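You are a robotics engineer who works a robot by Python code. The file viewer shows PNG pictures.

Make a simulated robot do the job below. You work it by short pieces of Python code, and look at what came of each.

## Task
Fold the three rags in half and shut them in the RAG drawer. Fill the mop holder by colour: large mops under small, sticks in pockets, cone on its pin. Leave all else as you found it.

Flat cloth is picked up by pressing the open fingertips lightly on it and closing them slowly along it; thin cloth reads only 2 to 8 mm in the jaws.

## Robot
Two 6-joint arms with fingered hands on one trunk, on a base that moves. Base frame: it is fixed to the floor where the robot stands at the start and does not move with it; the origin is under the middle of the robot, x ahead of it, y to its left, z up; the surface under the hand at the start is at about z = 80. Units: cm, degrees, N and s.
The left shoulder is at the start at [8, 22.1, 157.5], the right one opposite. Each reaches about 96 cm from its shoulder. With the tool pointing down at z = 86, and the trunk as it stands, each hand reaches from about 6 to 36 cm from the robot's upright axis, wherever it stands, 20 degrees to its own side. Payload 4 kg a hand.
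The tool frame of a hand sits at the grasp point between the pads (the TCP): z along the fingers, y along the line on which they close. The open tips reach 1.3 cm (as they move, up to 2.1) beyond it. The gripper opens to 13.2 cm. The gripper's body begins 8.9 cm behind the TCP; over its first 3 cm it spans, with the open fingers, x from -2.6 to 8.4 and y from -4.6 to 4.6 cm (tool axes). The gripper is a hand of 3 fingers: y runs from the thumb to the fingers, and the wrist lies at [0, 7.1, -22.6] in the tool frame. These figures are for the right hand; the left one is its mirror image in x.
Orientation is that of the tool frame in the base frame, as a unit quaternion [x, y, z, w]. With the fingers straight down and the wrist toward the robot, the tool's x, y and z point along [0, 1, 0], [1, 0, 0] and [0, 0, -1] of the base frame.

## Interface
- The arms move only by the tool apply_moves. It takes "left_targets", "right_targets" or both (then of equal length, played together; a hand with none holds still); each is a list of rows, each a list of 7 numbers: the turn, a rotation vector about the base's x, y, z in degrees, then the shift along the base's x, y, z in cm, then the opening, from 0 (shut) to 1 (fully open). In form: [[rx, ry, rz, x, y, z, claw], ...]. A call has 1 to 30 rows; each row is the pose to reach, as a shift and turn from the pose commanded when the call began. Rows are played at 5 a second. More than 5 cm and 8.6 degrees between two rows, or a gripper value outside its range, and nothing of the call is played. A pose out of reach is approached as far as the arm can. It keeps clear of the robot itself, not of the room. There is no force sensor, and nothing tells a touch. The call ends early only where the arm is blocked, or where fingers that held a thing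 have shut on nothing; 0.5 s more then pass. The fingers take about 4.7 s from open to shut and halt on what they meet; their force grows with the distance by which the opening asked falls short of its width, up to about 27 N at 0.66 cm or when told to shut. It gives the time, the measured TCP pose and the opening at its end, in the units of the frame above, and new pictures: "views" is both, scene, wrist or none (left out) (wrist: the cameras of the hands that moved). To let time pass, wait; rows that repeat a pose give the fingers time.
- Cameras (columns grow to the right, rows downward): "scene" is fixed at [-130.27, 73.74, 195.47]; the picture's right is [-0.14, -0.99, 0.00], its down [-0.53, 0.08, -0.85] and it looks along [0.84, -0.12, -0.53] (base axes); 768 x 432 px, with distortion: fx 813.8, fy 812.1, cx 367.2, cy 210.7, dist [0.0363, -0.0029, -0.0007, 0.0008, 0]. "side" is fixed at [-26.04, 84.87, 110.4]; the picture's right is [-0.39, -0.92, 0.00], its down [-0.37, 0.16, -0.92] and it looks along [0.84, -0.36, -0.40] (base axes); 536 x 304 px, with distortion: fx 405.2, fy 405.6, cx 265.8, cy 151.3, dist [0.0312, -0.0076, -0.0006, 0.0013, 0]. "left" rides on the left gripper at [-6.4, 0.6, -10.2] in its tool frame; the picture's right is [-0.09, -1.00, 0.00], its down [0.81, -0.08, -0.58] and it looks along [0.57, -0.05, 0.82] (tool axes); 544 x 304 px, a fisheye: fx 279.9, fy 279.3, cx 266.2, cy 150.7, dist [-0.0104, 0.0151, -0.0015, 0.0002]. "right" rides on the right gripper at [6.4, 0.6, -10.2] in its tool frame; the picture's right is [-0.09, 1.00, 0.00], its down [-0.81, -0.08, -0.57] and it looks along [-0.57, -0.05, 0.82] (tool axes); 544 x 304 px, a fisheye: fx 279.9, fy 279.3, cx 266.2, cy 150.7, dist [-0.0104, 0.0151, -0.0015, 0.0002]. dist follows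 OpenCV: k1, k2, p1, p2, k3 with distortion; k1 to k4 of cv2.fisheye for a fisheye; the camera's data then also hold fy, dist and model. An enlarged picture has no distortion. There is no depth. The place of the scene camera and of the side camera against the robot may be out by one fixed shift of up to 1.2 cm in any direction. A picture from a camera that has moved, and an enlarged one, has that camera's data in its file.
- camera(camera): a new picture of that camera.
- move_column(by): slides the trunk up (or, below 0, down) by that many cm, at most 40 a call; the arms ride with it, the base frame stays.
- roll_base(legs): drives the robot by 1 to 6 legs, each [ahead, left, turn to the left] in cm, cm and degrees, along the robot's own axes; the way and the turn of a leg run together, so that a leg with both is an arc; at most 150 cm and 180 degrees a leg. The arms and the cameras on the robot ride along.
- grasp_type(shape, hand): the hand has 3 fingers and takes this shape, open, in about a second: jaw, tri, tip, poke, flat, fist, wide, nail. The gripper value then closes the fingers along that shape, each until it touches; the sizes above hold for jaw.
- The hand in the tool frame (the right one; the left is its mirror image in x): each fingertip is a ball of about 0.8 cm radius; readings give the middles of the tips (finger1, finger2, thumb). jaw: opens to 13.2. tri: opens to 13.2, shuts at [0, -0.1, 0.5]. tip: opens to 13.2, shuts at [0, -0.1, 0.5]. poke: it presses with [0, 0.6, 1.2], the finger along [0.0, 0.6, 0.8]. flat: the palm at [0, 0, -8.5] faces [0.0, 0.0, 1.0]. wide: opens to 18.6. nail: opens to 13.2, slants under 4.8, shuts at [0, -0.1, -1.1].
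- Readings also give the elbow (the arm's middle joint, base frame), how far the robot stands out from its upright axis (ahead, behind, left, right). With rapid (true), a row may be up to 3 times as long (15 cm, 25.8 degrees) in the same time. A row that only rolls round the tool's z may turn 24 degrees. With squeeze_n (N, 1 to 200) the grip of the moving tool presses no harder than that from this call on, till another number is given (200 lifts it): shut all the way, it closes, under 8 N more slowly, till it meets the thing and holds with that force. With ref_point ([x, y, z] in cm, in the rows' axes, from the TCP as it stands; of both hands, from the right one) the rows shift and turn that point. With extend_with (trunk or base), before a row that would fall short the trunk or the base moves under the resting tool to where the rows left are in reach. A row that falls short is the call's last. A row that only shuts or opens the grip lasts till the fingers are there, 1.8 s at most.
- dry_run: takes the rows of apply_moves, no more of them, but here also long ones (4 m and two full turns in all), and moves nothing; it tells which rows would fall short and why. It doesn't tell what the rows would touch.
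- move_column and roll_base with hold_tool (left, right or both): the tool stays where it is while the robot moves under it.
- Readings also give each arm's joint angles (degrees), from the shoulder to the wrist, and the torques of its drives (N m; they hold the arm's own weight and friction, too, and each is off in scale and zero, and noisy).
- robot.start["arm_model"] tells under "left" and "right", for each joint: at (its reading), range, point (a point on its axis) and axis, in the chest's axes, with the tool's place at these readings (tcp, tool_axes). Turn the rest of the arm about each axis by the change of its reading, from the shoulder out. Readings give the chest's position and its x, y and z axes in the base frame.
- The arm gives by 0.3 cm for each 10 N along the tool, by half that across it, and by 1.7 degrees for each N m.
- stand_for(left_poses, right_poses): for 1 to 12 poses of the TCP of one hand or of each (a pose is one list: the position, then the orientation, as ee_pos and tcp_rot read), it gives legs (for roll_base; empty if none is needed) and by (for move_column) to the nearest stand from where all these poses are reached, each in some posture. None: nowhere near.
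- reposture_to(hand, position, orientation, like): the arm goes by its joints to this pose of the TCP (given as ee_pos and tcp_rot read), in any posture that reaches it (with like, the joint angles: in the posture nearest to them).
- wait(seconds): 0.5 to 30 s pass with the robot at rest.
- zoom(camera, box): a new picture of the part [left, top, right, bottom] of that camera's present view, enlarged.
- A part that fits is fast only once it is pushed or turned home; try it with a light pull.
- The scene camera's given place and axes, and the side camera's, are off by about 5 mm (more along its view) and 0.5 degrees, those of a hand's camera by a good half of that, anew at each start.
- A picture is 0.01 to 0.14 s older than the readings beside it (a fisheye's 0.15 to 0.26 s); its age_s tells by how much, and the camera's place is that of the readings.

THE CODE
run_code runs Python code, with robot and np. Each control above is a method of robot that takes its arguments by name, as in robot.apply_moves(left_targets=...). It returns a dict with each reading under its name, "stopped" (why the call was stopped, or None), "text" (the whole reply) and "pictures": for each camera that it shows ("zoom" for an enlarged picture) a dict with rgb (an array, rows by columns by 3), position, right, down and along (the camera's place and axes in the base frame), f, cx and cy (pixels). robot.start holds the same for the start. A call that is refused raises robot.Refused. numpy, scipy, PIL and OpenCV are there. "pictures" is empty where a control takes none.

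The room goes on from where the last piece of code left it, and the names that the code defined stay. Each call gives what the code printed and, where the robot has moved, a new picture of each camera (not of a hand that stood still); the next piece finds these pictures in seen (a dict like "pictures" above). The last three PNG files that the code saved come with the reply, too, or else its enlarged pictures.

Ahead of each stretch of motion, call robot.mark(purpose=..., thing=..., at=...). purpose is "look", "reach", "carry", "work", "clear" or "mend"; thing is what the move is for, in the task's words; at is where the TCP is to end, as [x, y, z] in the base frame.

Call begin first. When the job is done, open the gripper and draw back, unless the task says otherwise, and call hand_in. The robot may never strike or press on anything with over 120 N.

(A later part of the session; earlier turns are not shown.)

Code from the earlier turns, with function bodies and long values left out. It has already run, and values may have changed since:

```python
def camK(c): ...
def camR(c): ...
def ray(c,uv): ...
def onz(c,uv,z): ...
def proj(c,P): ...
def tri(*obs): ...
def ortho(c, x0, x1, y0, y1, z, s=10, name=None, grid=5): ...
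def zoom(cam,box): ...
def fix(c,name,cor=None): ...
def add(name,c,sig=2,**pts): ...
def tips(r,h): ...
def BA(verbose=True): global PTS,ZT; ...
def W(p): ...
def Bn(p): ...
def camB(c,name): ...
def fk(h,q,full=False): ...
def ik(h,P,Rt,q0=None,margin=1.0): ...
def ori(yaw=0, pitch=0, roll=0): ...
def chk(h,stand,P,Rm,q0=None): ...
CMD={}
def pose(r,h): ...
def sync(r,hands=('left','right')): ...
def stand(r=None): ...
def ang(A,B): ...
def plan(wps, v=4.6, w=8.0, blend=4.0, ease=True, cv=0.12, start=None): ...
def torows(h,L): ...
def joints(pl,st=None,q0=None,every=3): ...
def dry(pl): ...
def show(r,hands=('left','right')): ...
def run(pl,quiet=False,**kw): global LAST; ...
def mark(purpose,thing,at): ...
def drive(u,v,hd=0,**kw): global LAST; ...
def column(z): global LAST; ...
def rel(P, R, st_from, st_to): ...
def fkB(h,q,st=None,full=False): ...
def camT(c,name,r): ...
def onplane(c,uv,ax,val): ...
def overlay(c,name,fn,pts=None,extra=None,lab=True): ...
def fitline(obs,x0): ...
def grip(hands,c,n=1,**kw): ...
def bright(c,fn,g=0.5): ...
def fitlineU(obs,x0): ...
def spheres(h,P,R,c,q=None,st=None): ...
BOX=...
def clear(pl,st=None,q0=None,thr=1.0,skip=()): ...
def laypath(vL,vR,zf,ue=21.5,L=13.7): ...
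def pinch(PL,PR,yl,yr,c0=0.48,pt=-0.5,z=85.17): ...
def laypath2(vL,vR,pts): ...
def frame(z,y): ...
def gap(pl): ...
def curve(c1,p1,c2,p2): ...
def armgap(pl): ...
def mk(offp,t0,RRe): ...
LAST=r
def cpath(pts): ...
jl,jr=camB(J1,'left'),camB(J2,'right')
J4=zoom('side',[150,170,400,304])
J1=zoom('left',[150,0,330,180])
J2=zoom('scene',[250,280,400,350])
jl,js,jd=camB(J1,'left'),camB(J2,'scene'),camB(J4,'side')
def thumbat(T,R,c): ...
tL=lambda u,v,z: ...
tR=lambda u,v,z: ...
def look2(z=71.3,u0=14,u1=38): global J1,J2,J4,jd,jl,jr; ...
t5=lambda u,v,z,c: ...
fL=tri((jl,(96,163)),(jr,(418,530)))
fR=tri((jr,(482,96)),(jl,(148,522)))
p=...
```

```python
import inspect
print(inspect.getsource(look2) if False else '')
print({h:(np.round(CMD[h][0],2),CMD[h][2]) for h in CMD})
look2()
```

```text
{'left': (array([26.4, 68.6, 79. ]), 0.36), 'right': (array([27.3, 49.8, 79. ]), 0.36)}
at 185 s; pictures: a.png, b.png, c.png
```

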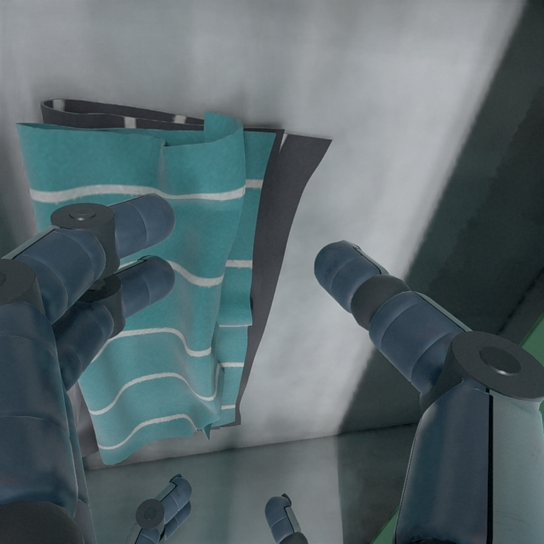

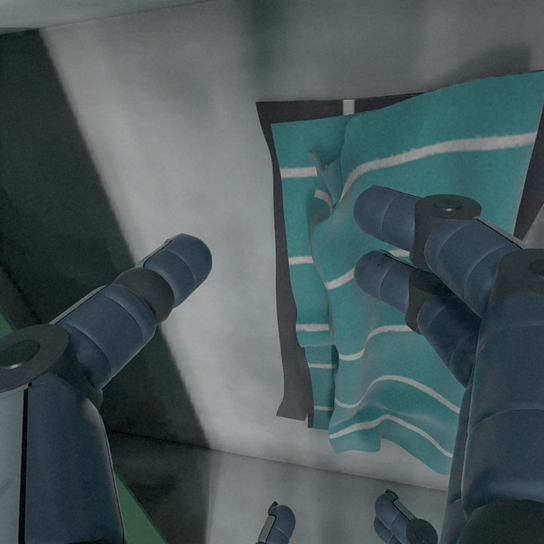

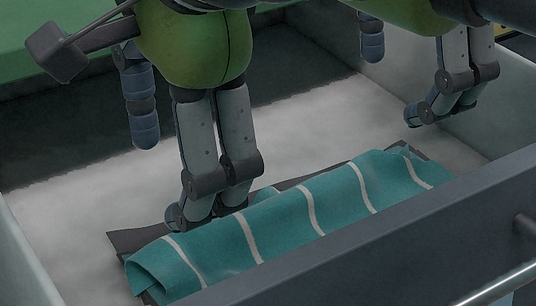

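```python
from PIL import Image
def sv(p,fn,g=0.8):
    a=p['rgb'].astype(float)/255
    Image.fromarray((np.clip(a**g,0,1)*255).astype('uint8')).save(fn)
r=robot.camera(camera='side'); sv(r['pictures']['side'],'a.png')
r=robot.camera(camera='left'); sv(r['pictures']['left'],'b.png')
r=robot.camera(camera='right'); sv(r['pictures']['right'],'c.png')
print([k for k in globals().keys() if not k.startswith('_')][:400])
```

```text
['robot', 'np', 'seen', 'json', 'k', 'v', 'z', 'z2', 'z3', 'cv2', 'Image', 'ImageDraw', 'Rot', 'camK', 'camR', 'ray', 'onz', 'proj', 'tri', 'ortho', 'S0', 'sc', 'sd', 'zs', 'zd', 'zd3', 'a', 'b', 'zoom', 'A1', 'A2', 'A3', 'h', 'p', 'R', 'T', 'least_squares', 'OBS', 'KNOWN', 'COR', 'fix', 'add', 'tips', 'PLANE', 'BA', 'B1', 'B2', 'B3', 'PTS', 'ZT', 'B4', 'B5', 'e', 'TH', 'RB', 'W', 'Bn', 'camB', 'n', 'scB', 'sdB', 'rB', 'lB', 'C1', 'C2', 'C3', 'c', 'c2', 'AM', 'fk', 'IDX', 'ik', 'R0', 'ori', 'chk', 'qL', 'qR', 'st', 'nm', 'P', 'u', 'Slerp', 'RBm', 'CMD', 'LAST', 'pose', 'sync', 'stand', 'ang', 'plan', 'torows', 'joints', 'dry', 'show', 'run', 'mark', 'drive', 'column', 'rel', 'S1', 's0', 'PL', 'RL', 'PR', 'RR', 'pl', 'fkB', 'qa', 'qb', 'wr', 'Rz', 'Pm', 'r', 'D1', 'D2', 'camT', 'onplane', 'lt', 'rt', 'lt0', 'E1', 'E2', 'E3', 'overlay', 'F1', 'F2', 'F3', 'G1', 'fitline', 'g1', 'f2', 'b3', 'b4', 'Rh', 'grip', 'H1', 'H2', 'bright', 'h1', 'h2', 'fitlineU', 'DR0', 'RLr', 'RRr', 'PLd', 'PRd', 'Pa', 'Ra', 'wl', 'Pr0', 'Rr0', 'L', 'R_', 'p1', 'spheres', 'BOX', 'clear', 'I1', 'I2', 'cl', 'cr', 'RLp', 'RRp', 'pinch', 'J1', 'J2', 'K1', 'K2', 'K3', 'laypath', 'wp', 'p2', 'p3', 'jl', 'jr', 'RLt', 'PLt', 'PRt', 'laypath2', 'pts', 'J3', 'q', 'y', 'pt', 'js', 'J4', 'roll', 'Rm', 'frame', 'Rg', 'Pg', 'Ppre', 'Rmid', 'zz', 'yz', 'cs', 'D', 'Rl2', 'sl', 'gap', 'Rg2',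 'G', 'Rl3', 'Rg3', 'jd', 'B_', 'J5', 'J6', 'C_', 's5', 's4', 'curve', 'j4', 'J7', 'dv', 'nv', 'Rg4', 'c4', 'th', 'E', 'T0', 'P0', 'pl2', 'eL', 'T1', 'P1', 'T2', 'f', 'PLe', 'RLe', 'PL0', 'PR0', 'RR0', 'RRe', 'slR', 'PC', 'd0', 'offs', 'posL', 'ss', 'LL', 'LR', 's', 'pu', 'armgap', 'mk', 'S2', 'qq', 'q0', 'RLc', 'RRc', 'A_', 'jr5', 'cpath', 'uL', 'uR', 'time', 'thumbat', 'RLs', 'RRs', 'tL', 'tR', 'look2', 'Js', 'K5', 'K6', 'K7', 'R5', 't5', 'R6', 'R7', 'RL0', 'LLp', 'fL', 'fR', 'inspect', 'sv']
at 185 s; pictures: a.png, b.png, c.png
```

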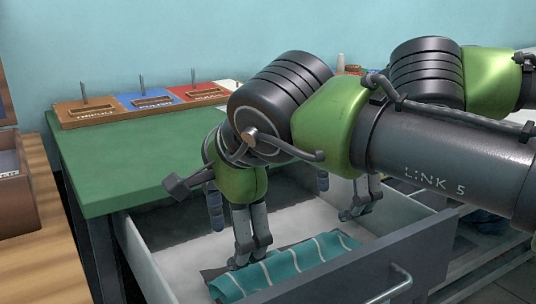

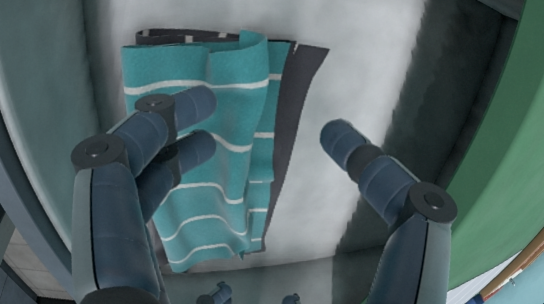

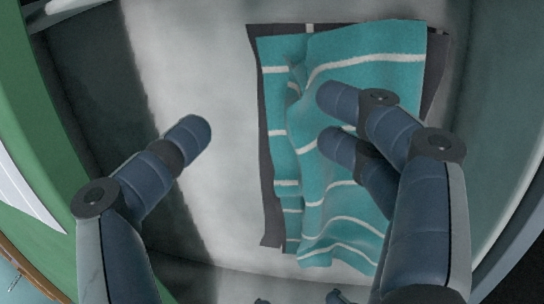

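```python
Z1=zoom('left',[110,10,340,140]); sv(Z1,'a.png',0.7)
Z2=zoom('side',[190,240,300,304]); sv(Z2,'b.png',0.7)
Z3=zoom('right',[235,10,465,140]); sv(Z3,'c.png',0.7)
print(Z1['rgb'].shape,Z2['rgb'].shape,Z3['rgb'].shape)
```

```text
(544, 544, 3) (306, 536, 3) (544, 544, 3)
at 185 s; pictures: a.png, b.png, c.png
```

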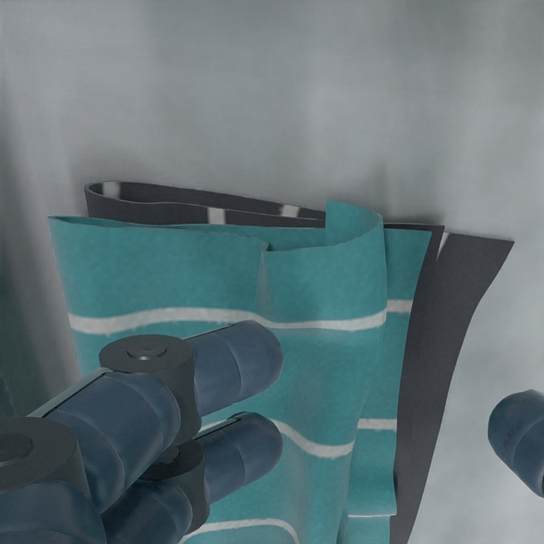

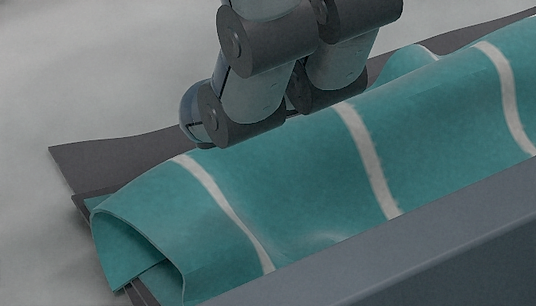

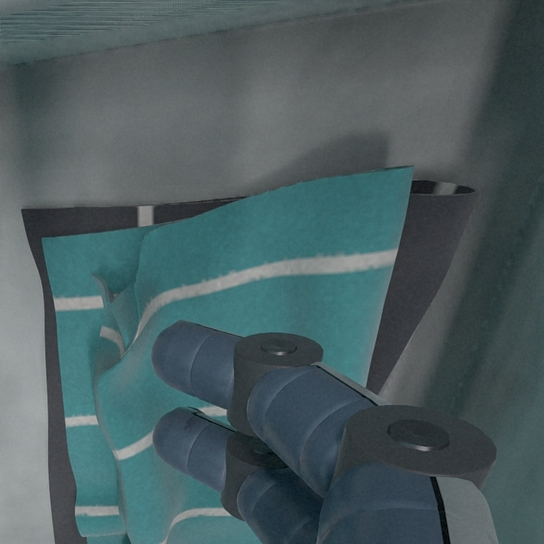

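```python
c1=camB(Z1,'left'); c2=camB(Z2,'side'); c3=camB(Z3,'right')
print(tri((c1,(328,199)),(c2,(113,293))))
poly=[(183,305),(184,280),(172,261),(150,240),(128,224),(102,210),(93,210),(90,222),(95,250),(113,293)]
try:
    print(curve(c1,[(265,243),(267,252),(300,250),(330,245),(360,236),(382,222),(370,210),(350,204),(328,199)],c2,poly))
except Exception as e: print(e)
for uv in [(50,216),(432,231),(445,226),(515,241),(85,187)]:
    print(uv,[np.round(onz(c1,uv,z),1) for z in (70.7,71.3,72.5)])
for uv in [(42,237),(22,208),(414,167),(478,190),(92,273)]:
    print(uv,[np.round(onz(c3,uv,z),1) for z in (70.7,71.3,72.5)])
```

```text
(array([26.07, 71.35, 70.72]), [0.02, 0.02])
(265, 243) [24.11 70.17 71.42] 0.0 [183. 301.]
(267, 252) [24.14 70.09 72.07] 0.0 [184. 280.]
(300, 250) [25.29 69.62 70.04] 0.0 [183. 305.]
(330, 245) [25.93 70.49 72.53] 0.0 [139. 232.]
(360, 236) [26.8  70.78 72.52] 0.0 [116. 218.]
(382, 222) [27.43 71.18 72.48] 0.0 [ 93. 211.]
(370, 210) [27.21 71.32 71.69] 0.0 [ 93. 240.]
(350, 204) [26.41 71.67 72.77] 0.0 [ 92. 231.]
(328, 199) [25.63 71.99 73.91] 0.0 [ 91. 220.]
None
(50, 216) [array([18.1, 70.5, 70.7]), array([18.3, 70.6, 71.3]), array([18.7, 70.9, 72.5])]
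(432, 231) [array([29.6, 70.6, 70.7]), array([29.4, 70.7, 71.3]), array([29. , 71. , 72.5])]
(445, 226) [array([30. , 70.8, 70.7]), array([29.8, 70.9, 71.3]), array([29.4, 71.2, 72.5])]
(515, 241) [array([32.6, 70.4, 70.7]), array([32.3, 70.5, 71.3]), array([31.7, 70.8, 72.5])]
(85, 187) [array([19.2, 71.3, 70.7]), array([19.3, 71.4, 71.3]), array([19.6, 71.7, 72.5])]
(42, 237) [array([29.7, 47.4, 70.7]), array([29.5, 47.3, 71.3]), array([29.1, 47. , 72.5])]
(22, 208) [array([30.3, 46.4, 70.7]), array([30.1, 46.3, 71.3]), array([29.6, 46.1, 72.5])]
(414, 167) [array([18.6, 46.3, 70.7]), array([18.8, 46.2, 71.3]), array([19.2, 46. , 72.5])]
(478, 190) [array([16.9, 47. , 70.7]), array([17.1, 46.9, 71.3]), array([17.6, 46.7, 72.5])]
(92, 273) [array([28. , 48.7, 70.7]), array([27.9, 48.5, 71.3]), array([27.6, 48.2, 72.5])]
at 185 s; pictures: none, as the robot has not moved
```

```python
Z4=zoom('left',[160,190,280,290]); sv(Z4,'a.png',0.7)
Z5=zoom('side',[270,215,380,280]); sv(Z5,'b.png',0.7)
Z6=zoom('right',[265,180,405,290]); sv(Z6,'c.png',0.7)
for h in ('left','right'):
    print(h,{k:np.round(Bn(v),2) for k,v in tips(LAST,h).items()} if isinstance(tips(LAST,h),dict) else [np.round(Bn(t),2) for t in tips(LAST,h)])
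```

```text
left [array([23.32, 69.67, 77.81]), array([23.28, 67.19, 77.88]), array([29.69, 68.55, 79.22])]
right [array([24.44, 48.59, 77.68]), array([24.36, 51.02, 77.7 ]), array([30.64, 49.67, 79.36])]
at 185 s; pictures: a.png, b.png, c.png
```

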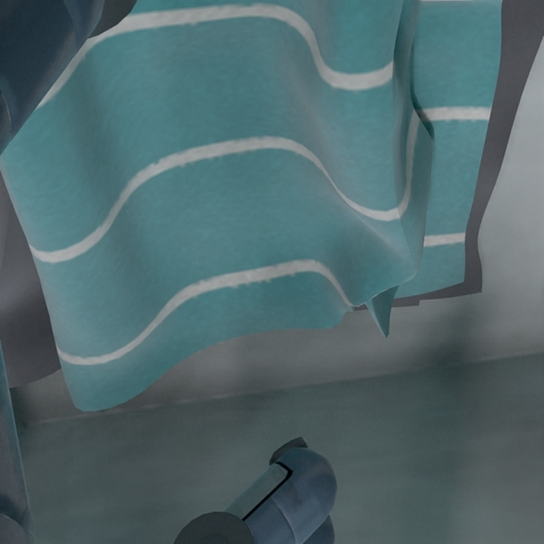

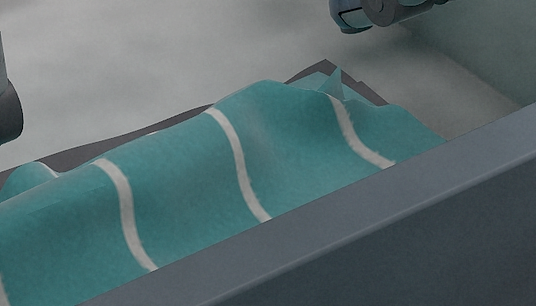

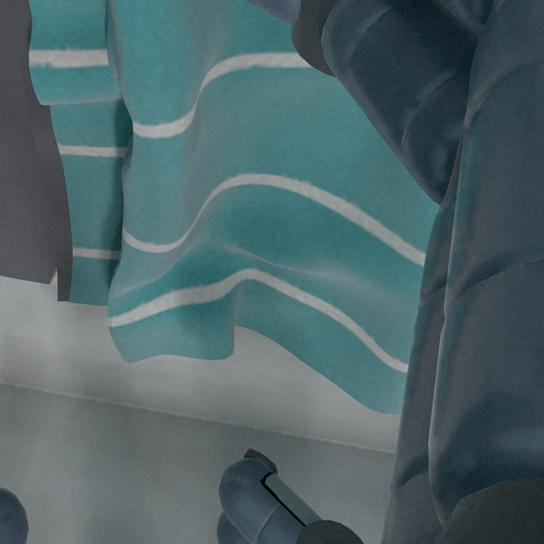

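```python
c4=camB(Z4,'left'); c6=camB(Z6,'right'); c5=camB(Z5,'side')
print('right stripe')
curve(c4,[(60,355),(90,361),(125,350),(160,317),(185,293),(240,278),(300,266),(325,270),(350,303)],c3,[(396,258),(340,264),(280,269),(240,277),(200,288),(165,298),(148,312),(135,340),(125,352)])
print('right side edge')
curve(c4,[(78,408),(100,410),(140,392),(200,350),(260,330),(335,326),(350,310)],c3,[(414,167),(350,175),(280,188),(230,204),(190,218),(150,228),(140,250),(135,280),(115,295)])
print('corner',tri((c4,(387,337)),(c3,(92,273))),tri((c4,(387,337)),(c5,(339,68))))
print('left stripe')
curve(c6,[(112,321),(150,305),(200,294),(245,275),(290,292),(340,318),(385,358),(405,366)],c1,[(70,322),(100,326),(150,319),(200,314),(250,318),(290,324),(340,325),(384,318)])
print('left edge')
curve(c6,[(128,361),(160,355),(230,358),(236,328),(280,345),(330,380),(385,413)],c1,[(50,216),(130,222),(200,228),(265,243),(267,252),(300,250),(330,245),(360,236),(382,222)])
print('second right stripe')
jr_=camB(J2,'right')
curve(c4,[(32,250),(65,255),(100,232),(135,180),(200,153),(270,143),(310,160),(345,200),(385,215),(405,205)],c3,[(225,408),(200,412),(160,425),(145,445),(128,455),(115,455)])
```

```text
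right stripe
(60, 355) [18.89 48.34 72.15] 0.06 [396. 258.]
(90, 361) [19.57 48.29 72.41] 0.01 [373. 260.]
(125, 350) [20.4  48.38 72.29] 0.01 [339. 264.]
(160, 317) [21.24 48.61 71.64] 0.0 [303. 267.]
(185, 293) [21.86 48.78 71.15] 0.01 [279. 269.]
(240, 278) [23.28 49.05 71.1 ] 0.01 [231. 279.]
(300, 266) [24.83 49.4  71.2 ] 0.01 [182. 293.]
(325, 270) [25.44 49.48 71.46] 0.01 [164. 299.]
(350, 303) [25.96 49.72 72.67] 0.0 [145. 319.]
right side edge
(78, 408) [19.06 46.05 72.29] 0.05 [414. 167.]
(100, 410) [19.55 46.04 72.44] 0.01 [397. 169.]
(140, 392) [20.55 46.12 72.15] 0.01 [349. 175.]
(200, 350) [22.14 46.41 71.36] 0.02 [279. 188.]
(260, 330) [23.74 46.81 71.25] 0.01 [221. 207.]
(335, 326) [25.73 47.15 71.64] 0.0 [154. 227.]
(350, 310) [26.13 47.72 71.59] 0.0 [142. 247.]
corner (array([27.25, 48.1 , 72.82]), [0.29, 0.29]) (array([26.87, 48.77, 73.13]), [0.03, 0.03])
left stripe
(112, 321) [27.63 68.52 73.13] 0.01 [384. 318.]
(150, 305) [26.56 68.14 72.67] 0.01 [348. 324.]
(200, 294) [25.09 67.91 72.21] 0.02 [299. 324.]
(245, 275) [23.85 67.75 71.46] 0.01 [259. 319.]
(290, 292) [22.56 67.96 71.69] 0.02 [218. 315.]
(340, 318) [21.16 68.11 72.22] 0.01 [168. 317.]
(385, 358) [20.01 68.29 73.15] 0.0 [121. 323.]
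(405, 366) [19.51 68.27 73.31] 0.01 [100. 326.]
left edge
(128, 361) [27.32 71.22 72.77] 0.0 [381. 223.]
(160, 355) [26.29 70.67 72.72] 0.0 [344. 241.]
(230, 358) [24.16 70.27 72.69] 0.01 [268. 252.]
(236, 328) [24.03 70.25 71.67] 0.0 [262. 242.]
(280, 345) [22.68 70.55 71.83] 0.01 [214. 231.]
(330, 380) [21.2  70.85 72.55] 0.02 [154. 224.]
(385, 413) [19.71 71.06 73.18] 0.0 [ 88. 219.]
second right stripe
(32, 250) [21.11 53.43 72.7 ] 2.16 [225. 408.]
(65, 255) [21.43 53.25 72.8 ] 1.83 [225. 408.]
(100, 232) [21.78 53.38 72.4 ] 1.46 [225. 408.]
(135, 180) [22.12 53.86 71.45] 1.06 [225. 408.]
(200, 153) [22.84 54.02 71.02] 0.32 [225. 408.]
(270, 143) [24.15 54.2  71.09] 0.01 [198. 413.]
(310, 160) [25.02 54.19 71.71] 0.0 [174. 420.]
(345, 200) [25.72 54.08 72.87] 0.0 [153. 434.]
(385, 215) [26.51 54.47 73.68] 0.0 [130. 454.]
(405, 205) [26.96 54.61 73.58] 0.0 [118. 455.]
at 185 s; pictures: none, as the robot has not moved
```

```python
RLa=ori(-180,6); RRa=ori(178,6)
pl=plan({'left':[(np.array([26.0,68.3,74.5]),RLa,0.36,2.0),(np.array([26.0,68.3,72.75]),RLa,0.36,0.8)],
         'right':[(np.array([26.3,50.6,74.5]),RRa,0.36,2.0),(np.array([26.3,50.6,72.7]),RRa,0.36,0.8)]})
print(len(pl['left']) if isinstance(pl,dict) else type(pl))
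st=stand()
print(clear(pl,1.0)); print(dry(pl))
```

```text
7
Traceback (most recent call last):
  File "code116", line 6, in <module>
    print(clear(pl,1.0)); print(dry(pl))
          ~~~~~^^^^^^^^
  File "code28", line 20, in clear
    q,e=chk(h,st,p,R,q)
        ~~~^^^^^^^^^^^^
  File "code10", line 7, in chk
    u,v,zc=stand[:3];hd=stand[3] if len(stand)>3 else 0
           ~~~~~^^^^
TypeError: 'float' object is not subscriptable
at 185 s; pictures: none, as the robot has not moved
```

```python
print(BOX)
print(clear(pl,thr=1.0)); print(dry(pl))
```

```text
{'top': ([36.1, -2.6, 81.6], [80, 83.4, 84.0]), 'cab': ([39.8, -1, 50], [80, 82, 81.6]), 'wall': ([80.3, -200, 0], [200, 200, 300]), 'white': ([9, -120, 76], [80, -3.6, 80]), 'wood': ([9, 85, 76], [80, 200, 80]), 'jbox': ([38, 86.5, 80], [66, 130, 90]), 'lid': ([58, 86.5, 80], [80, 130, 120]), 'dfront': ([13.3, 41, 69.5], [14.9, 79.4, 81.3]), 'dR': ([14.9, 41, 70], [40, 42.2, 80.1]), 'dL': ([14.9, 78, 70], [40, 79.2, 80.1]), 'dfloor': ([14.9, 41, 69], [40, 79, 70.6]), 'holder': ([66, 40, 84], [79, 82.5, 85.55])}
left near: {('tip', 'dfloor'): (0.5, 6)}
right near: {('tip', 'dfloor'): (0.5, 6)}
None
every row is in reach
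left fingertips at the last pose, as now bent (base frame): [[11.6, 72.1, 71.9], [12.0, 69.7, 71.9], [18.2, 71.9, 72.7]]
right fingertips at the last pose, as now bent (base frame): [[15.1, 52.5, 71.8], [14.7, 54.8, 71.8], [21.3, 54.4, 72.7]]
None
at 185 s; pictures: scene, side
```

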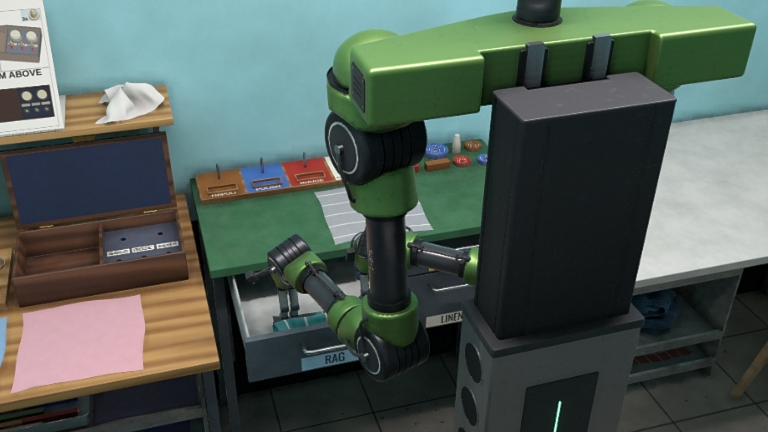

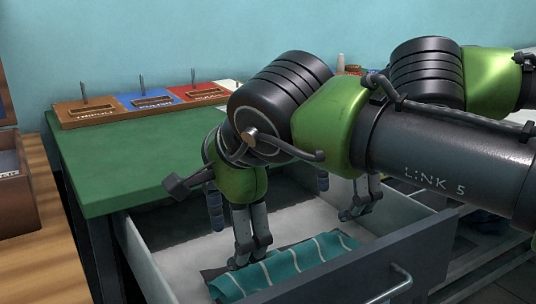

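```python
RLa=ori(-180,3); RRa=ori(178,3)
mark('mend','teal rag',[25.3,68.3,72.6])
pl=plan({'left':[(np.array([26.1,68.3,74.5]),RLa,0.36,2.0),(np.array([26.1,68.3,72.8]),RLa,0.36,0.9),(np.array([25.4,68.3,72.6]),RLa,0.0,0.1)],
         'right':[(np.array([26.3,50.8,74.5]),RRa,0.36,2.0),(np.array([26.3,50.8,72.7]),RRa,0.36,0.9),(np.array([25.7,50.8,72.55]),RRa,0.0,0.1)]},blend=0.3,cv=0.05)
for p in pl['left']: print(np.round(p[0],2),round(p[2],2))
```

```text
[26.34 68.54 78.03] 0.36
[26.22 68.42 76.25] 0.36
[26.11 68.31 74.55] 0.36
[26.1 68.3 73.7] 0.36
[26.09 68.3  73.  ] 0.36
[26.02 68.3  72.84] 0.32
[25.93 68.3  72.77] 0.27
[25.84 68.3  72.73] 0.23
[25.76 68.3  72.7 ] 0.18
[25.67 68.3  72.68] 0.14
[25.58 68.3  72.65] 0.09
[25.49 68.3  72.63] 0.05
[25.43 68.3  72.61] 0.01
[25.4 68.3 72.6] 0.0
at 185 s; pictures: none, as the robot has not moved
```

```python
r=run(pl)
r=grip(['left','right'],0.0)
look2()
```

```text
left P [25.39 68.13 72.66] dP [-0.01 -0.17  0.06] dang 0.3 w 0.85 q [15.5, -9.6, 0.0, 95.1, 14.8, -44.6, 157.9] tq [0.51, 6.61, 0.52, 5.51, 0.07, 0.5, 0.06]
right P [25.65 50.76 72.52] dP [-0.05 -0.04 -0.03] dang 0.1 w 0.85 q [-49.4, 15.1, 0.0, 65.9, -39.2, -57.5, -113.8] tq [-0.05, 14.97, -0.07, 7.07, -0.42, 0.09, -0.05]
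t 189.5 stand [-21.05  37.91 139.     0.1 ] stopped None
left P [25.4  68.13 72.66] dP [-0.   -0.17  0.06] dang 0.3 w 0.85 q [15.5, -9.6, 0.0, 95.1, 14.8, -44.6, 157.9] tq [0.7, 7.19, 0.6, 5.55, 0.02, 0.5, -0.01]
right P [25.66 50.76 72.52] dP [-0.04 -0.04 -0.03] dang 0.1 w 0.81 q [-49.4, 15.1, 0.0, 65.9, -39.2, -57.5, -113.8] tq [0.04, 14.67, -0.09, 7.18, -0.44, 0.11, -0.04]
t 189.9 stand [-21.05  37.91 139.     0.1 ] stopped None
at 190 s; pictures: scene, right, left, side, a.png, b.png, c.png
```

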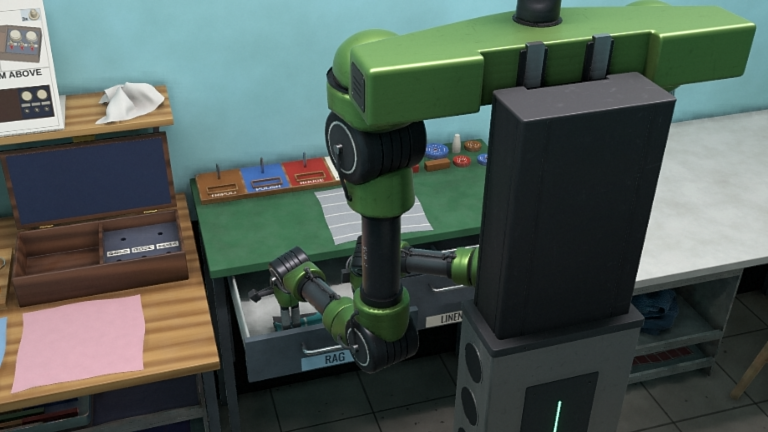

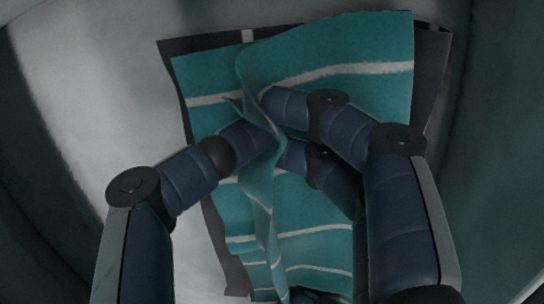

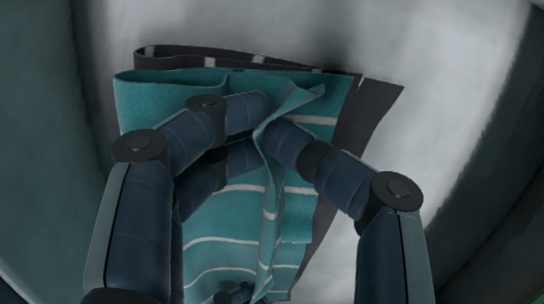

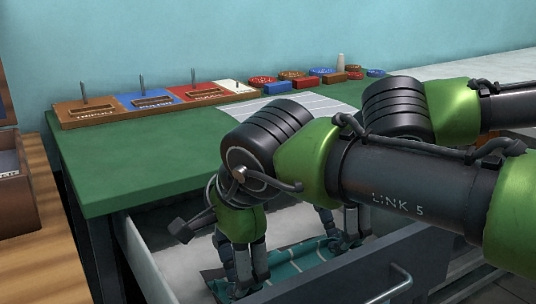

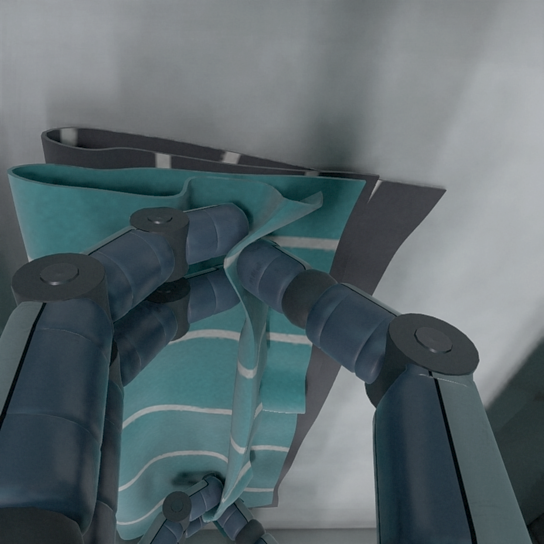

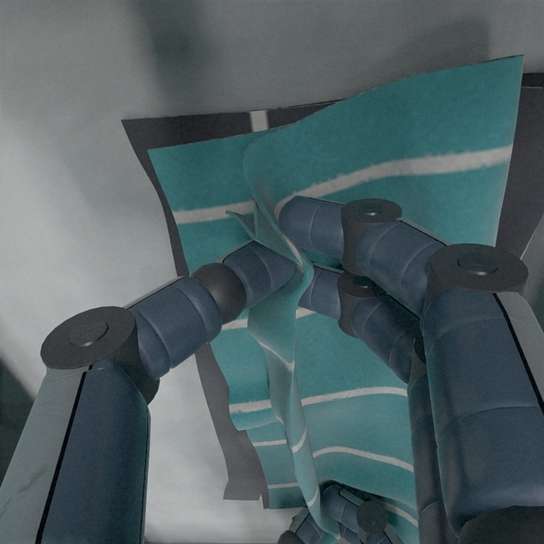

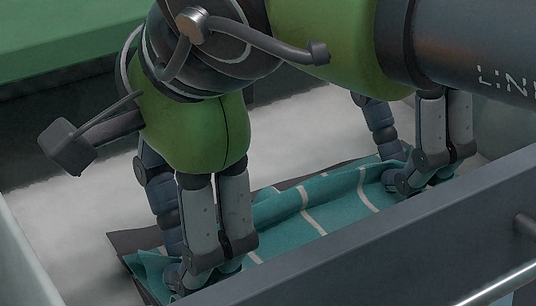

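```python
RLb=ori(-180,16); RRb=ori(178,16)
mark('mend','teal rag',[26.6,68.6,76.0])
pl=plan({'left':[(np.array([26.6,68.6,76.0]),RLb,0.0,1.2)],'right':[(np.array([26.8,50.4,75.9]),RRb,0.0,1.2)]},w=5)
clear(pl,thr=1.0)
r=run(pl)
look2()
```

```text
left near: {}
right near: {}
left P [26.51 68.39 76.01] dP [-0.09 -0.21  0.01] dang 0.2 w 0.83 q [18.1, -15.0, 0.0, 101.3, 26.9, -34.5, 146.9] tq [1.87, 5.65, 0.98, 6.07, -0.46, 1.2, -0.29]
right P [26.78 50.39 75.96] dP [-0.02 -0.01  0.06] dang 0.2 w 0.81 q [-52.7, 10.4, 0.0, 74.2, -52.8, -57.7, -106.3] tq [1.04, 11.3, -0.07, 7.02, -0.92, -0.5, -0.31]
t 192.2 stand [-21.05  37.91 139.     0.1 ] stopped None
at 193 s; pictures: scene, right, left, side, a.png, b.png, c.png
```

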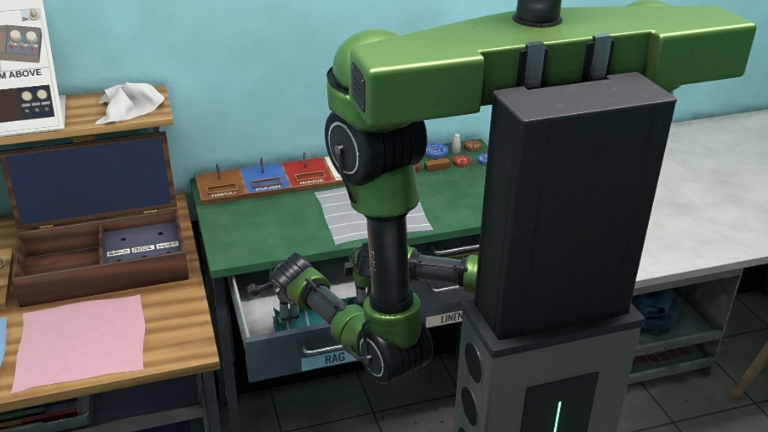

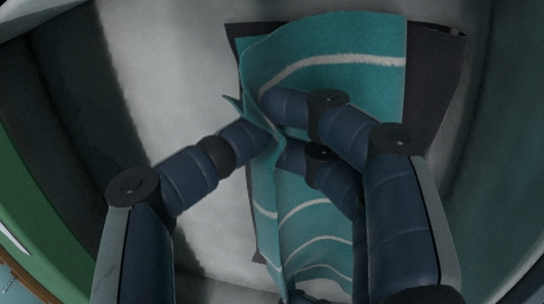

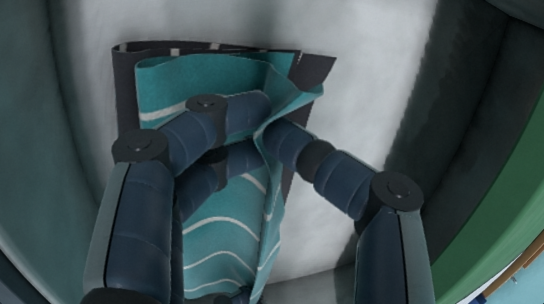

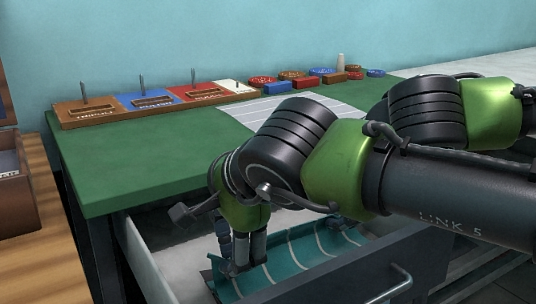

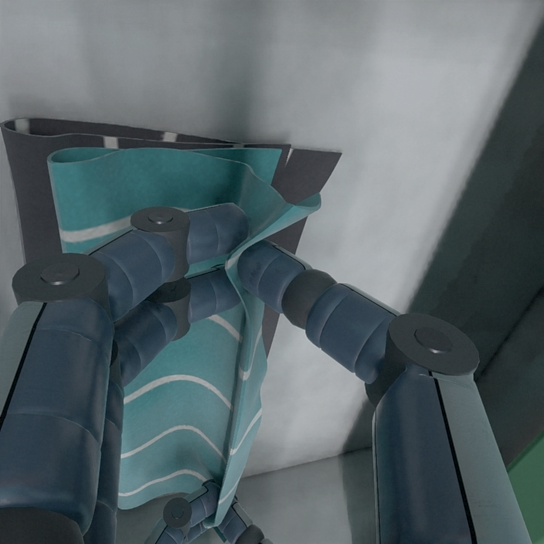

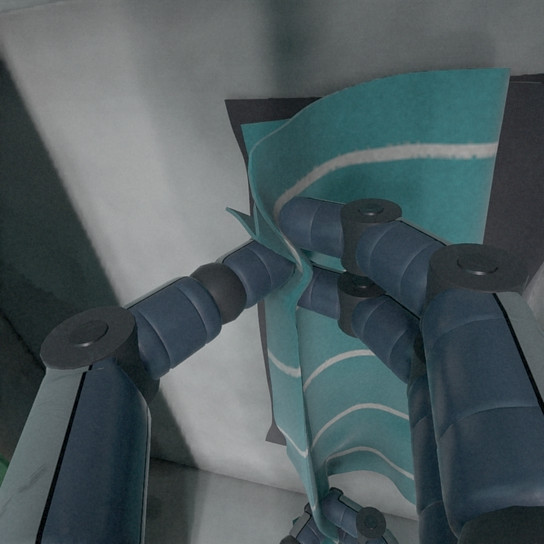

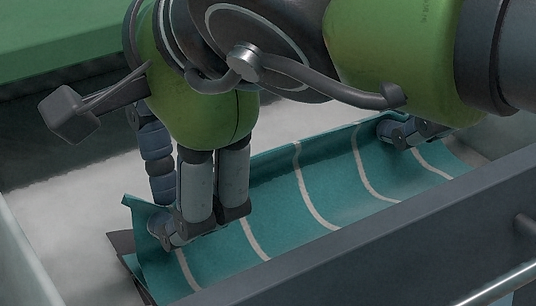

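```python
Z1=zoom('left',[170,140,320,304]); sv(Z1,'a.png',0.6)
Z2=zoom('right',[225,140,375,304]); sv(Z2,'b.png',0.6)
Z3=zoom('side',[195,215,375,300]); sv(Z3,'c.png',0.6)
```

```text
at 195 s; pictures: a.png, b.png, c.png
```

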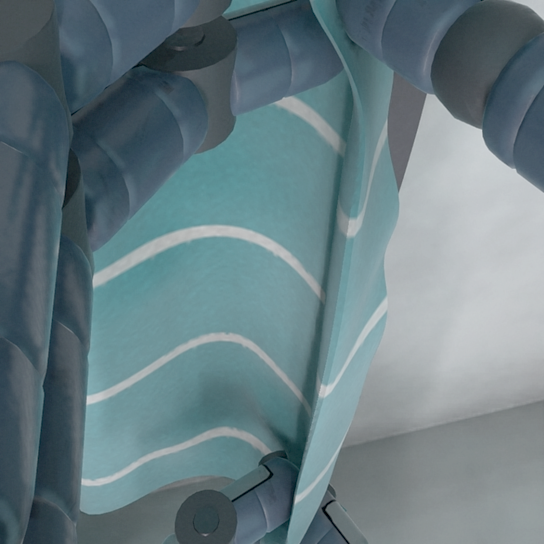

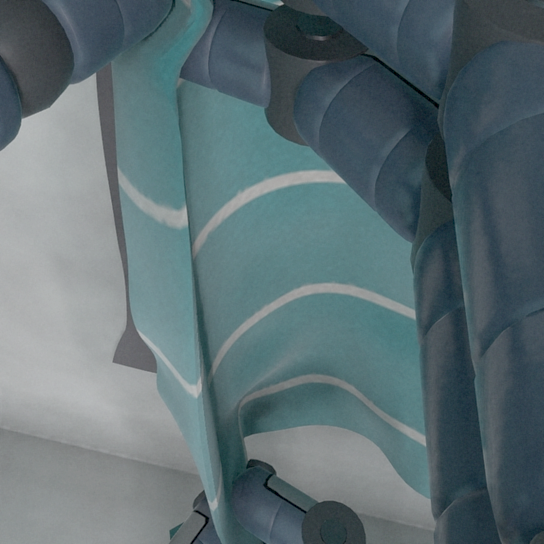

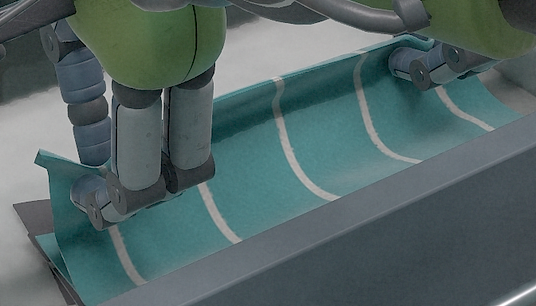

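```python
c1=camB(Z1,'left'); c2=camB(Z2,'right'); c3=camB(Z3,'side')
print('mid crest',tri((c1,(324,392)),(c2,(198,390)),(c3,(277,79))))
print('mid end',tri((c1,(386,303)),(c2,(140,335))))
print('r crest',tri((c1,(297,498)),(c2,(185,218)),(c3,(366,55))))
print('r end',tri((c1,(343,438)),(c2,(120,175))))
print('l crest',tri((c1,(348,228)),(c2,(215,505))))
curve(c1,[(90,400),(150,372),(200,342),(230,337),(270,365),(310,410)],c2,[(414,313),(370,294),(330,288),(290,296),(250,323),(225,352),(212,378)])
jl_=camB(J1,'left'); jr_=camB(J2,'right'); jd_=camB(J4,'side')
print('left corner',tri((jl_,(321,192)),(jd_,(124,192))),tri((jl_,(321,205)),(jd_,(121,203))))
for uv in [(50,158),(281,150),(342,152),(3,125)]: print(uv,[np.round(onz(jl_,uv,z),1) for z in (70.9,72.5)])
for uv in [(509,68),(243,124),(225,100)]: print(uv,[np.round(onz(jr_,uv,z),1) for z in (70.9,72.5)])
```

```text
mid crest (array([26.58, 59.12, 77.21]), [0.02, 0.06, 0.04])
mid end (array([28.33, 59.79, 75.88]), [0.03, 0.03])
r crest (array([26.3 , 54.11, 77.01]), [0.05, 0.15, 0.16])
r end (array([27.84, 54.48, 76.03]), [0.09, 0.09])
l crest (array([26.66, 64.16, 77.19]), [0.06, 0.06])
(90, 400) [22.24 57.93 75.56] 0.39 [414. 313.]
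(150, 372) [23.14 58.03 75.28] 0.01 [387. 302.]
(200, 342) [24.29 58.32 74.97] 0.01 [329. 288.]
(230, 337) [24.95 58.51 75.11] 0.01 [297. 295.]
(270, 365) [25.71 58.45 75.95] 0.0 [253. 321.]
(310, 410) [26.29 58.6  77.24] 0.0 [212. 378.]
left corner (array([28.39, 70.8 , 76.72]), [0.23, 0.23]) (array([29.19, 70.3 , 75.46]), [0.21, 0.21])
(50, 158) [array([20.6, 70.1, 70.9]), array([20.8, 70.6, 72.5])]
(281, 150) [array([29.5, 70.5, 70.9]), array([28.8, 71. , 72.5])]
(342, 152) [array([32.4, 70.5, 70.9]), array([31.4, 70.9, 72.5])]
(3, 125) [array([19.3, 71.2, 70.9]), array([19.7, 71.6, 72.5])]
(509, 68) [array([20.5, 46.3, 70.9]), array([20.8, 46. , 72.5])]
(243, 124) [array([29.6, 47.3, 70.9]), array([28.9, 47. , 72.5])]
(225, 100) [array([30.1, 46.4, 70.9]), array([29.4, 46.2, 72.5])]
at 195 s; pictures: none, as the robot has not moved
```

```python
curve(c1,[(95,280),(125,264),(160,244),(220,232),(260,243),(295,268),(322,298)],c2,[(414,313),(370,294),(330,288),(290,296),(250,323),(225,352),(212,378)])
print()
curve(c1,[(90,400),(150,372),(200,342),(230,337),(270,365),(310,410)],c2,[(343,177),(310,176),(270,184),(235,203),(205,232),(196,255)])
print()
curve(jl_,[(122,413),(150,395),(175,380),(200,385),(228,405)],jr_,[(408,418),(385,408),(360,405),(335,415),(315,437)])
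print(tri((jl_,(119,505)),(jr_,(509,68))))
print(tri((jl_,(120,494)),(jr_,(497,151))))
```

```text
(95, 280) [22.36 59.97 74.06] 0.18 [414. 313.]
(125, 264) [22.83 60.09 73.87] 0.0 [401. 307.]
(160, 244) [23.61 60.2  73.56] 0.01 [366. 293.]
(220, 232) [24.95 60.39 73.65] 0.01 [307. 293.]
(260, 243) [25.76 60.5  74.23] 0.0 [269. 310.]
(295, 268) [26.37 60.54 75.08] 0.0 [237. 339.]
(322, 298) [26.72 60.64 76.02] 0.0 [213. 375.]

(90, 400) [22.9  55.75 74.34] 1.2 [343. 177.]
(150, 372) [23.64 55.98 74.03] 0.48 [343. 177.]
(200, 342) [24.45 56.37 73.7 ] 0.0 [328. 177.]
(230, 337) [25.19 56.49 73.79] 0.0 [291. 180.]
(270, 365) [26.06 56.3  74.67] 0.0 [241. 199.]
(310, 410) [26.71 56.43 76.09] 0.02 [196. 255.]

(122, 413) [22.28 59.56 74.43] 0.28 [408. 418.]
(150, 395) [23.32 59.85 73.93] 0.0 [391. 411.]
(175, 380) [24.56 60.24 73.59] 0.01 [365. 406.]
(200, 385) [25.68 60.29 74.18] 0.01 [341. 413.]
(228, 405) [26.69 60.42 75.66] 0.01 [315. 437.]
(array([20.69, 46.1 , 72.11]), [0.02, 0.02])
(array([20.81, 48.27, 72.48]), [0.13, 0.13])
at 195 s; pictures: none, as the robot has not moved
```

```python
RLb=ori(-180,18); RRb=ori(178,18)
mark('mend','teal rag',[25.5,68.5,73.5])
pl=plan({'left':[(np.array([25.4,68.6,73.6]),RLb,0.0,0.9)],'right':[(np.array([25.6,50.4,73.5]),RRb,0.0,0.9)]},w=5)
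r=run(pl)
mark('clear','teal rag',[27,68.5,74.2])
pl=plan({'left':[(np.array([27.2,68.6,74.2]),RLb,0.36,0.3)],'right':[(np.array([27.4,50.4,74.1]),RRb,0.36,0.3)]},cv=0.05)
r=run(pl)
look2()
```

```text
left P [25.38 68.33 73.7 ] dP [-0.02 -0.27  0.1 ] dang 0.4 w 0.83 q [19.3, -16.5, 0.0, 97.9, 34.6, -29.8, 138.5] tq [2.27, 4.86, 0.8, 5.8, -0.21, 1.1, -0.3]
right P [25.54 50.4  73.52] dP [-0.06  0.    0.02] dang 0.1 w 0.81 q [-54.7, 9.7, 0.0, 70.1, -58.1, -56.0, -99.0] tq [0.85, 11.63, -0.02, 6.26, -0.92, -0.52, -0.25]
t 196.8 stand [-21.05  37.91 139.     0.1 ] stopped None
left P [27.14 68.39 74.18] dP [-0.06 -0.21 -0.02] dang 0.5 w 4.67 q [18.2, -14.2, 0.0, 96.9, 31.7, -30.3, 142.0] tq [0.53, 5.72, 0.64, 5.81, 0.18, 0.56, 0.1]
right P [27.37 50.29 74.07] dP [-0.03 -0.11 -0.03] dang 0.2 w 4.6 q [-52.6, 11.2, 0.0, 69.1, -57.3, -54.7, -101.0] tq [0.12, 13.89, -0.13, 7.66, -0.53, 0.14, -0.05]
t 199.0 stand [-21.05  37.91 139.     0.1 ] stopped None
at 199 s; pictures: scene, right, left, side, a.png, b.png, c.png
```

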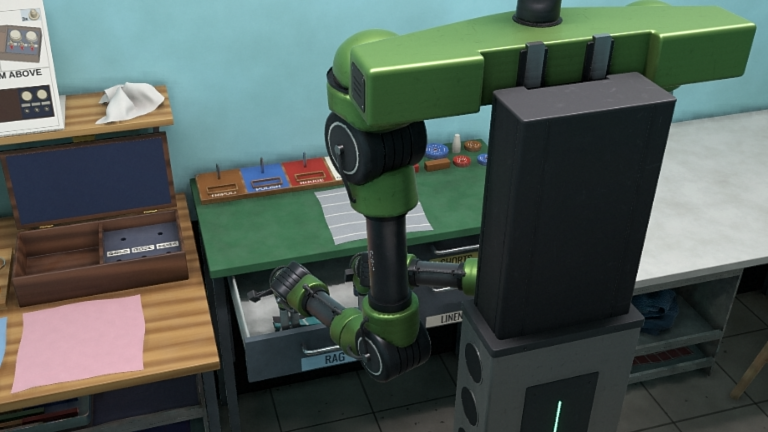

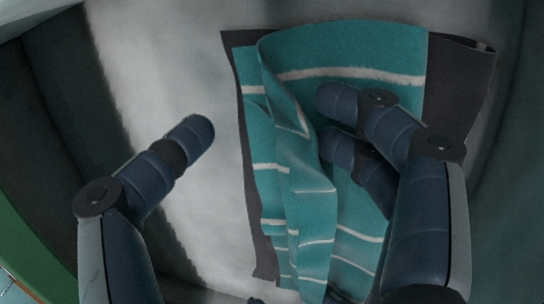

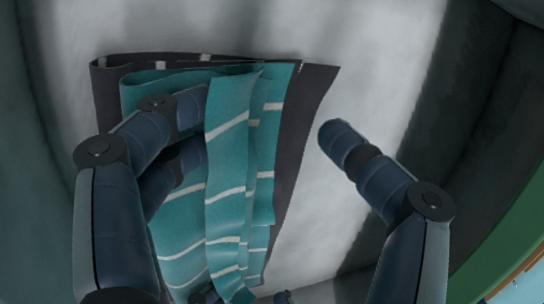

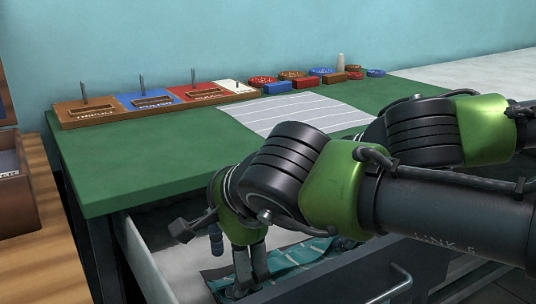

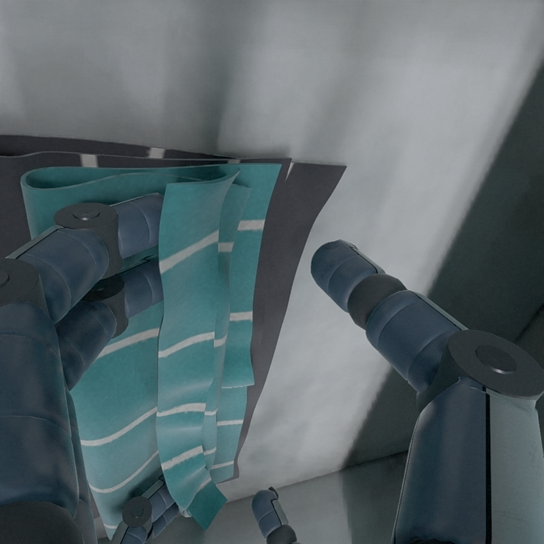

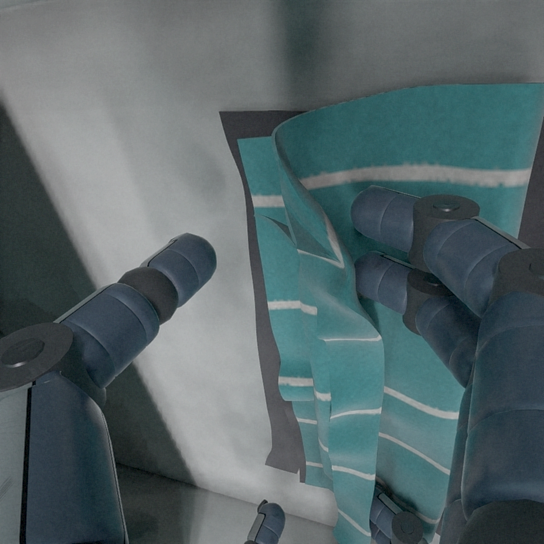

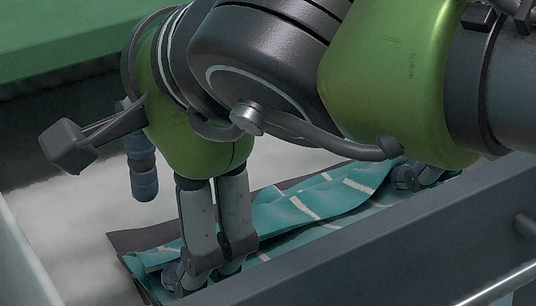

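```python
jl_=camB(J1,'left'); jr_=camB(J2,'right'); jd_=camB(J4,'side')
for a_,b_ in [((162,466),(382,338)),((158,413),(381,410)),((158,355),(376,478))]:
    print('edge',tri((jl_,a_),(jr_,b_)))
curve(jl_,[(158,413),(180,408),(204,407),(208,412),(215,412)],jr_,[(381,410),(355,412),(335,416),(328,398),(316,394)])
curve(jl_,[(82,443),(110,438),(135,423),(155,410)],jr_,[(458,418),(430,410),(405,399),(385,389)])
for uv in [(21,180),(279,164),(346,166)]: print(uv,[np.round(onz(jl_,uv,z),1) for z in (70.9,72.5)])
for uv in [(543,84),(239,139),(220,112)]: print(uv,[np.round(onz(jr_,uv,z),1) for z in (70.9,72.5)])
for h in ('left','right'): print(h,[np.round(Bn(t),2) for t in tips(LAST,h)])
Z1=zoom('right',[230,20,370,200]); sv(Z1,'a.png',0.6)
Z2=zoom('left',[180,220,290,304]); sv(Z2,'b.png',0.6)
Z3=zoom('left',[170,40,310,170]); sv(Z3,'c.png',0.6)
```

```text
edge (array([24.36, 54.4 , 72.69]), [0.06, 0.06])
edge (array([24.33, 59.02, 72.53]), [0.06, 0.06])
edge (array([24.41, 63.73, 73.23]), [0.05, 0.05])
(158, 413) [24.33 59.02 72.53] 0.06 [381. 410.]
(180, 408) [25.31 59.25 72.66] 0.0 [360. 412.]
(204, 407) [26.42 59.42 73.01] 0.0 [335. 416.]
(208, 412) [26.69 58.67 72.82] 0.0 [329. 401.]
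(215, 412) [27.09 58.45 72.76] 0.0 [321. 396.]
(82, 443) [21.02 58.37 72.78] 0.26 [458. 418.]
(110, 438) [21.97 58.18 72.77] 0.0 [440. 413.]
(135, 423) [23.15 58.32 72.34] 0.01 [411. 402.]
(155, 410) [24.18 58.39 71.88] 0.0 [388. 390.]
(21, 180) [array([20.6, 70.1, 70.9]), array([21. , 70.7, 72.5])]
(279, 164) [array([29.4, 70.5, 70.9]), array([28.7, 71.1, 72.5])]
(346, 166) [array([32.4, 70.4, 70.9]), array([31.3, 71. , 72.5])]
(543, 84) [array([20.7, 46.3, 70.9]), array([21.1, 46.1, 72.5])]
(239, 139) [array([29.7, 47.3, 70.9]), array([28.9, 46.9, 72.5])]
(220, 112) [array([30.2, 46.4, 70.9]), array([29.4, 46.1, 72.5])]
left [array([24.28, 69.54, 72.61]), array([24.24, 67.16, 72.77]), array([30.4 , 68.38, 74.82])]
right [array([24.48, 49.24, 72.64]), array([24.53, 51.62, 72.61]), array([30.63, 50.21, 74.6 ])]
at 199 s; pictures: a.png, b.png, c.png
```

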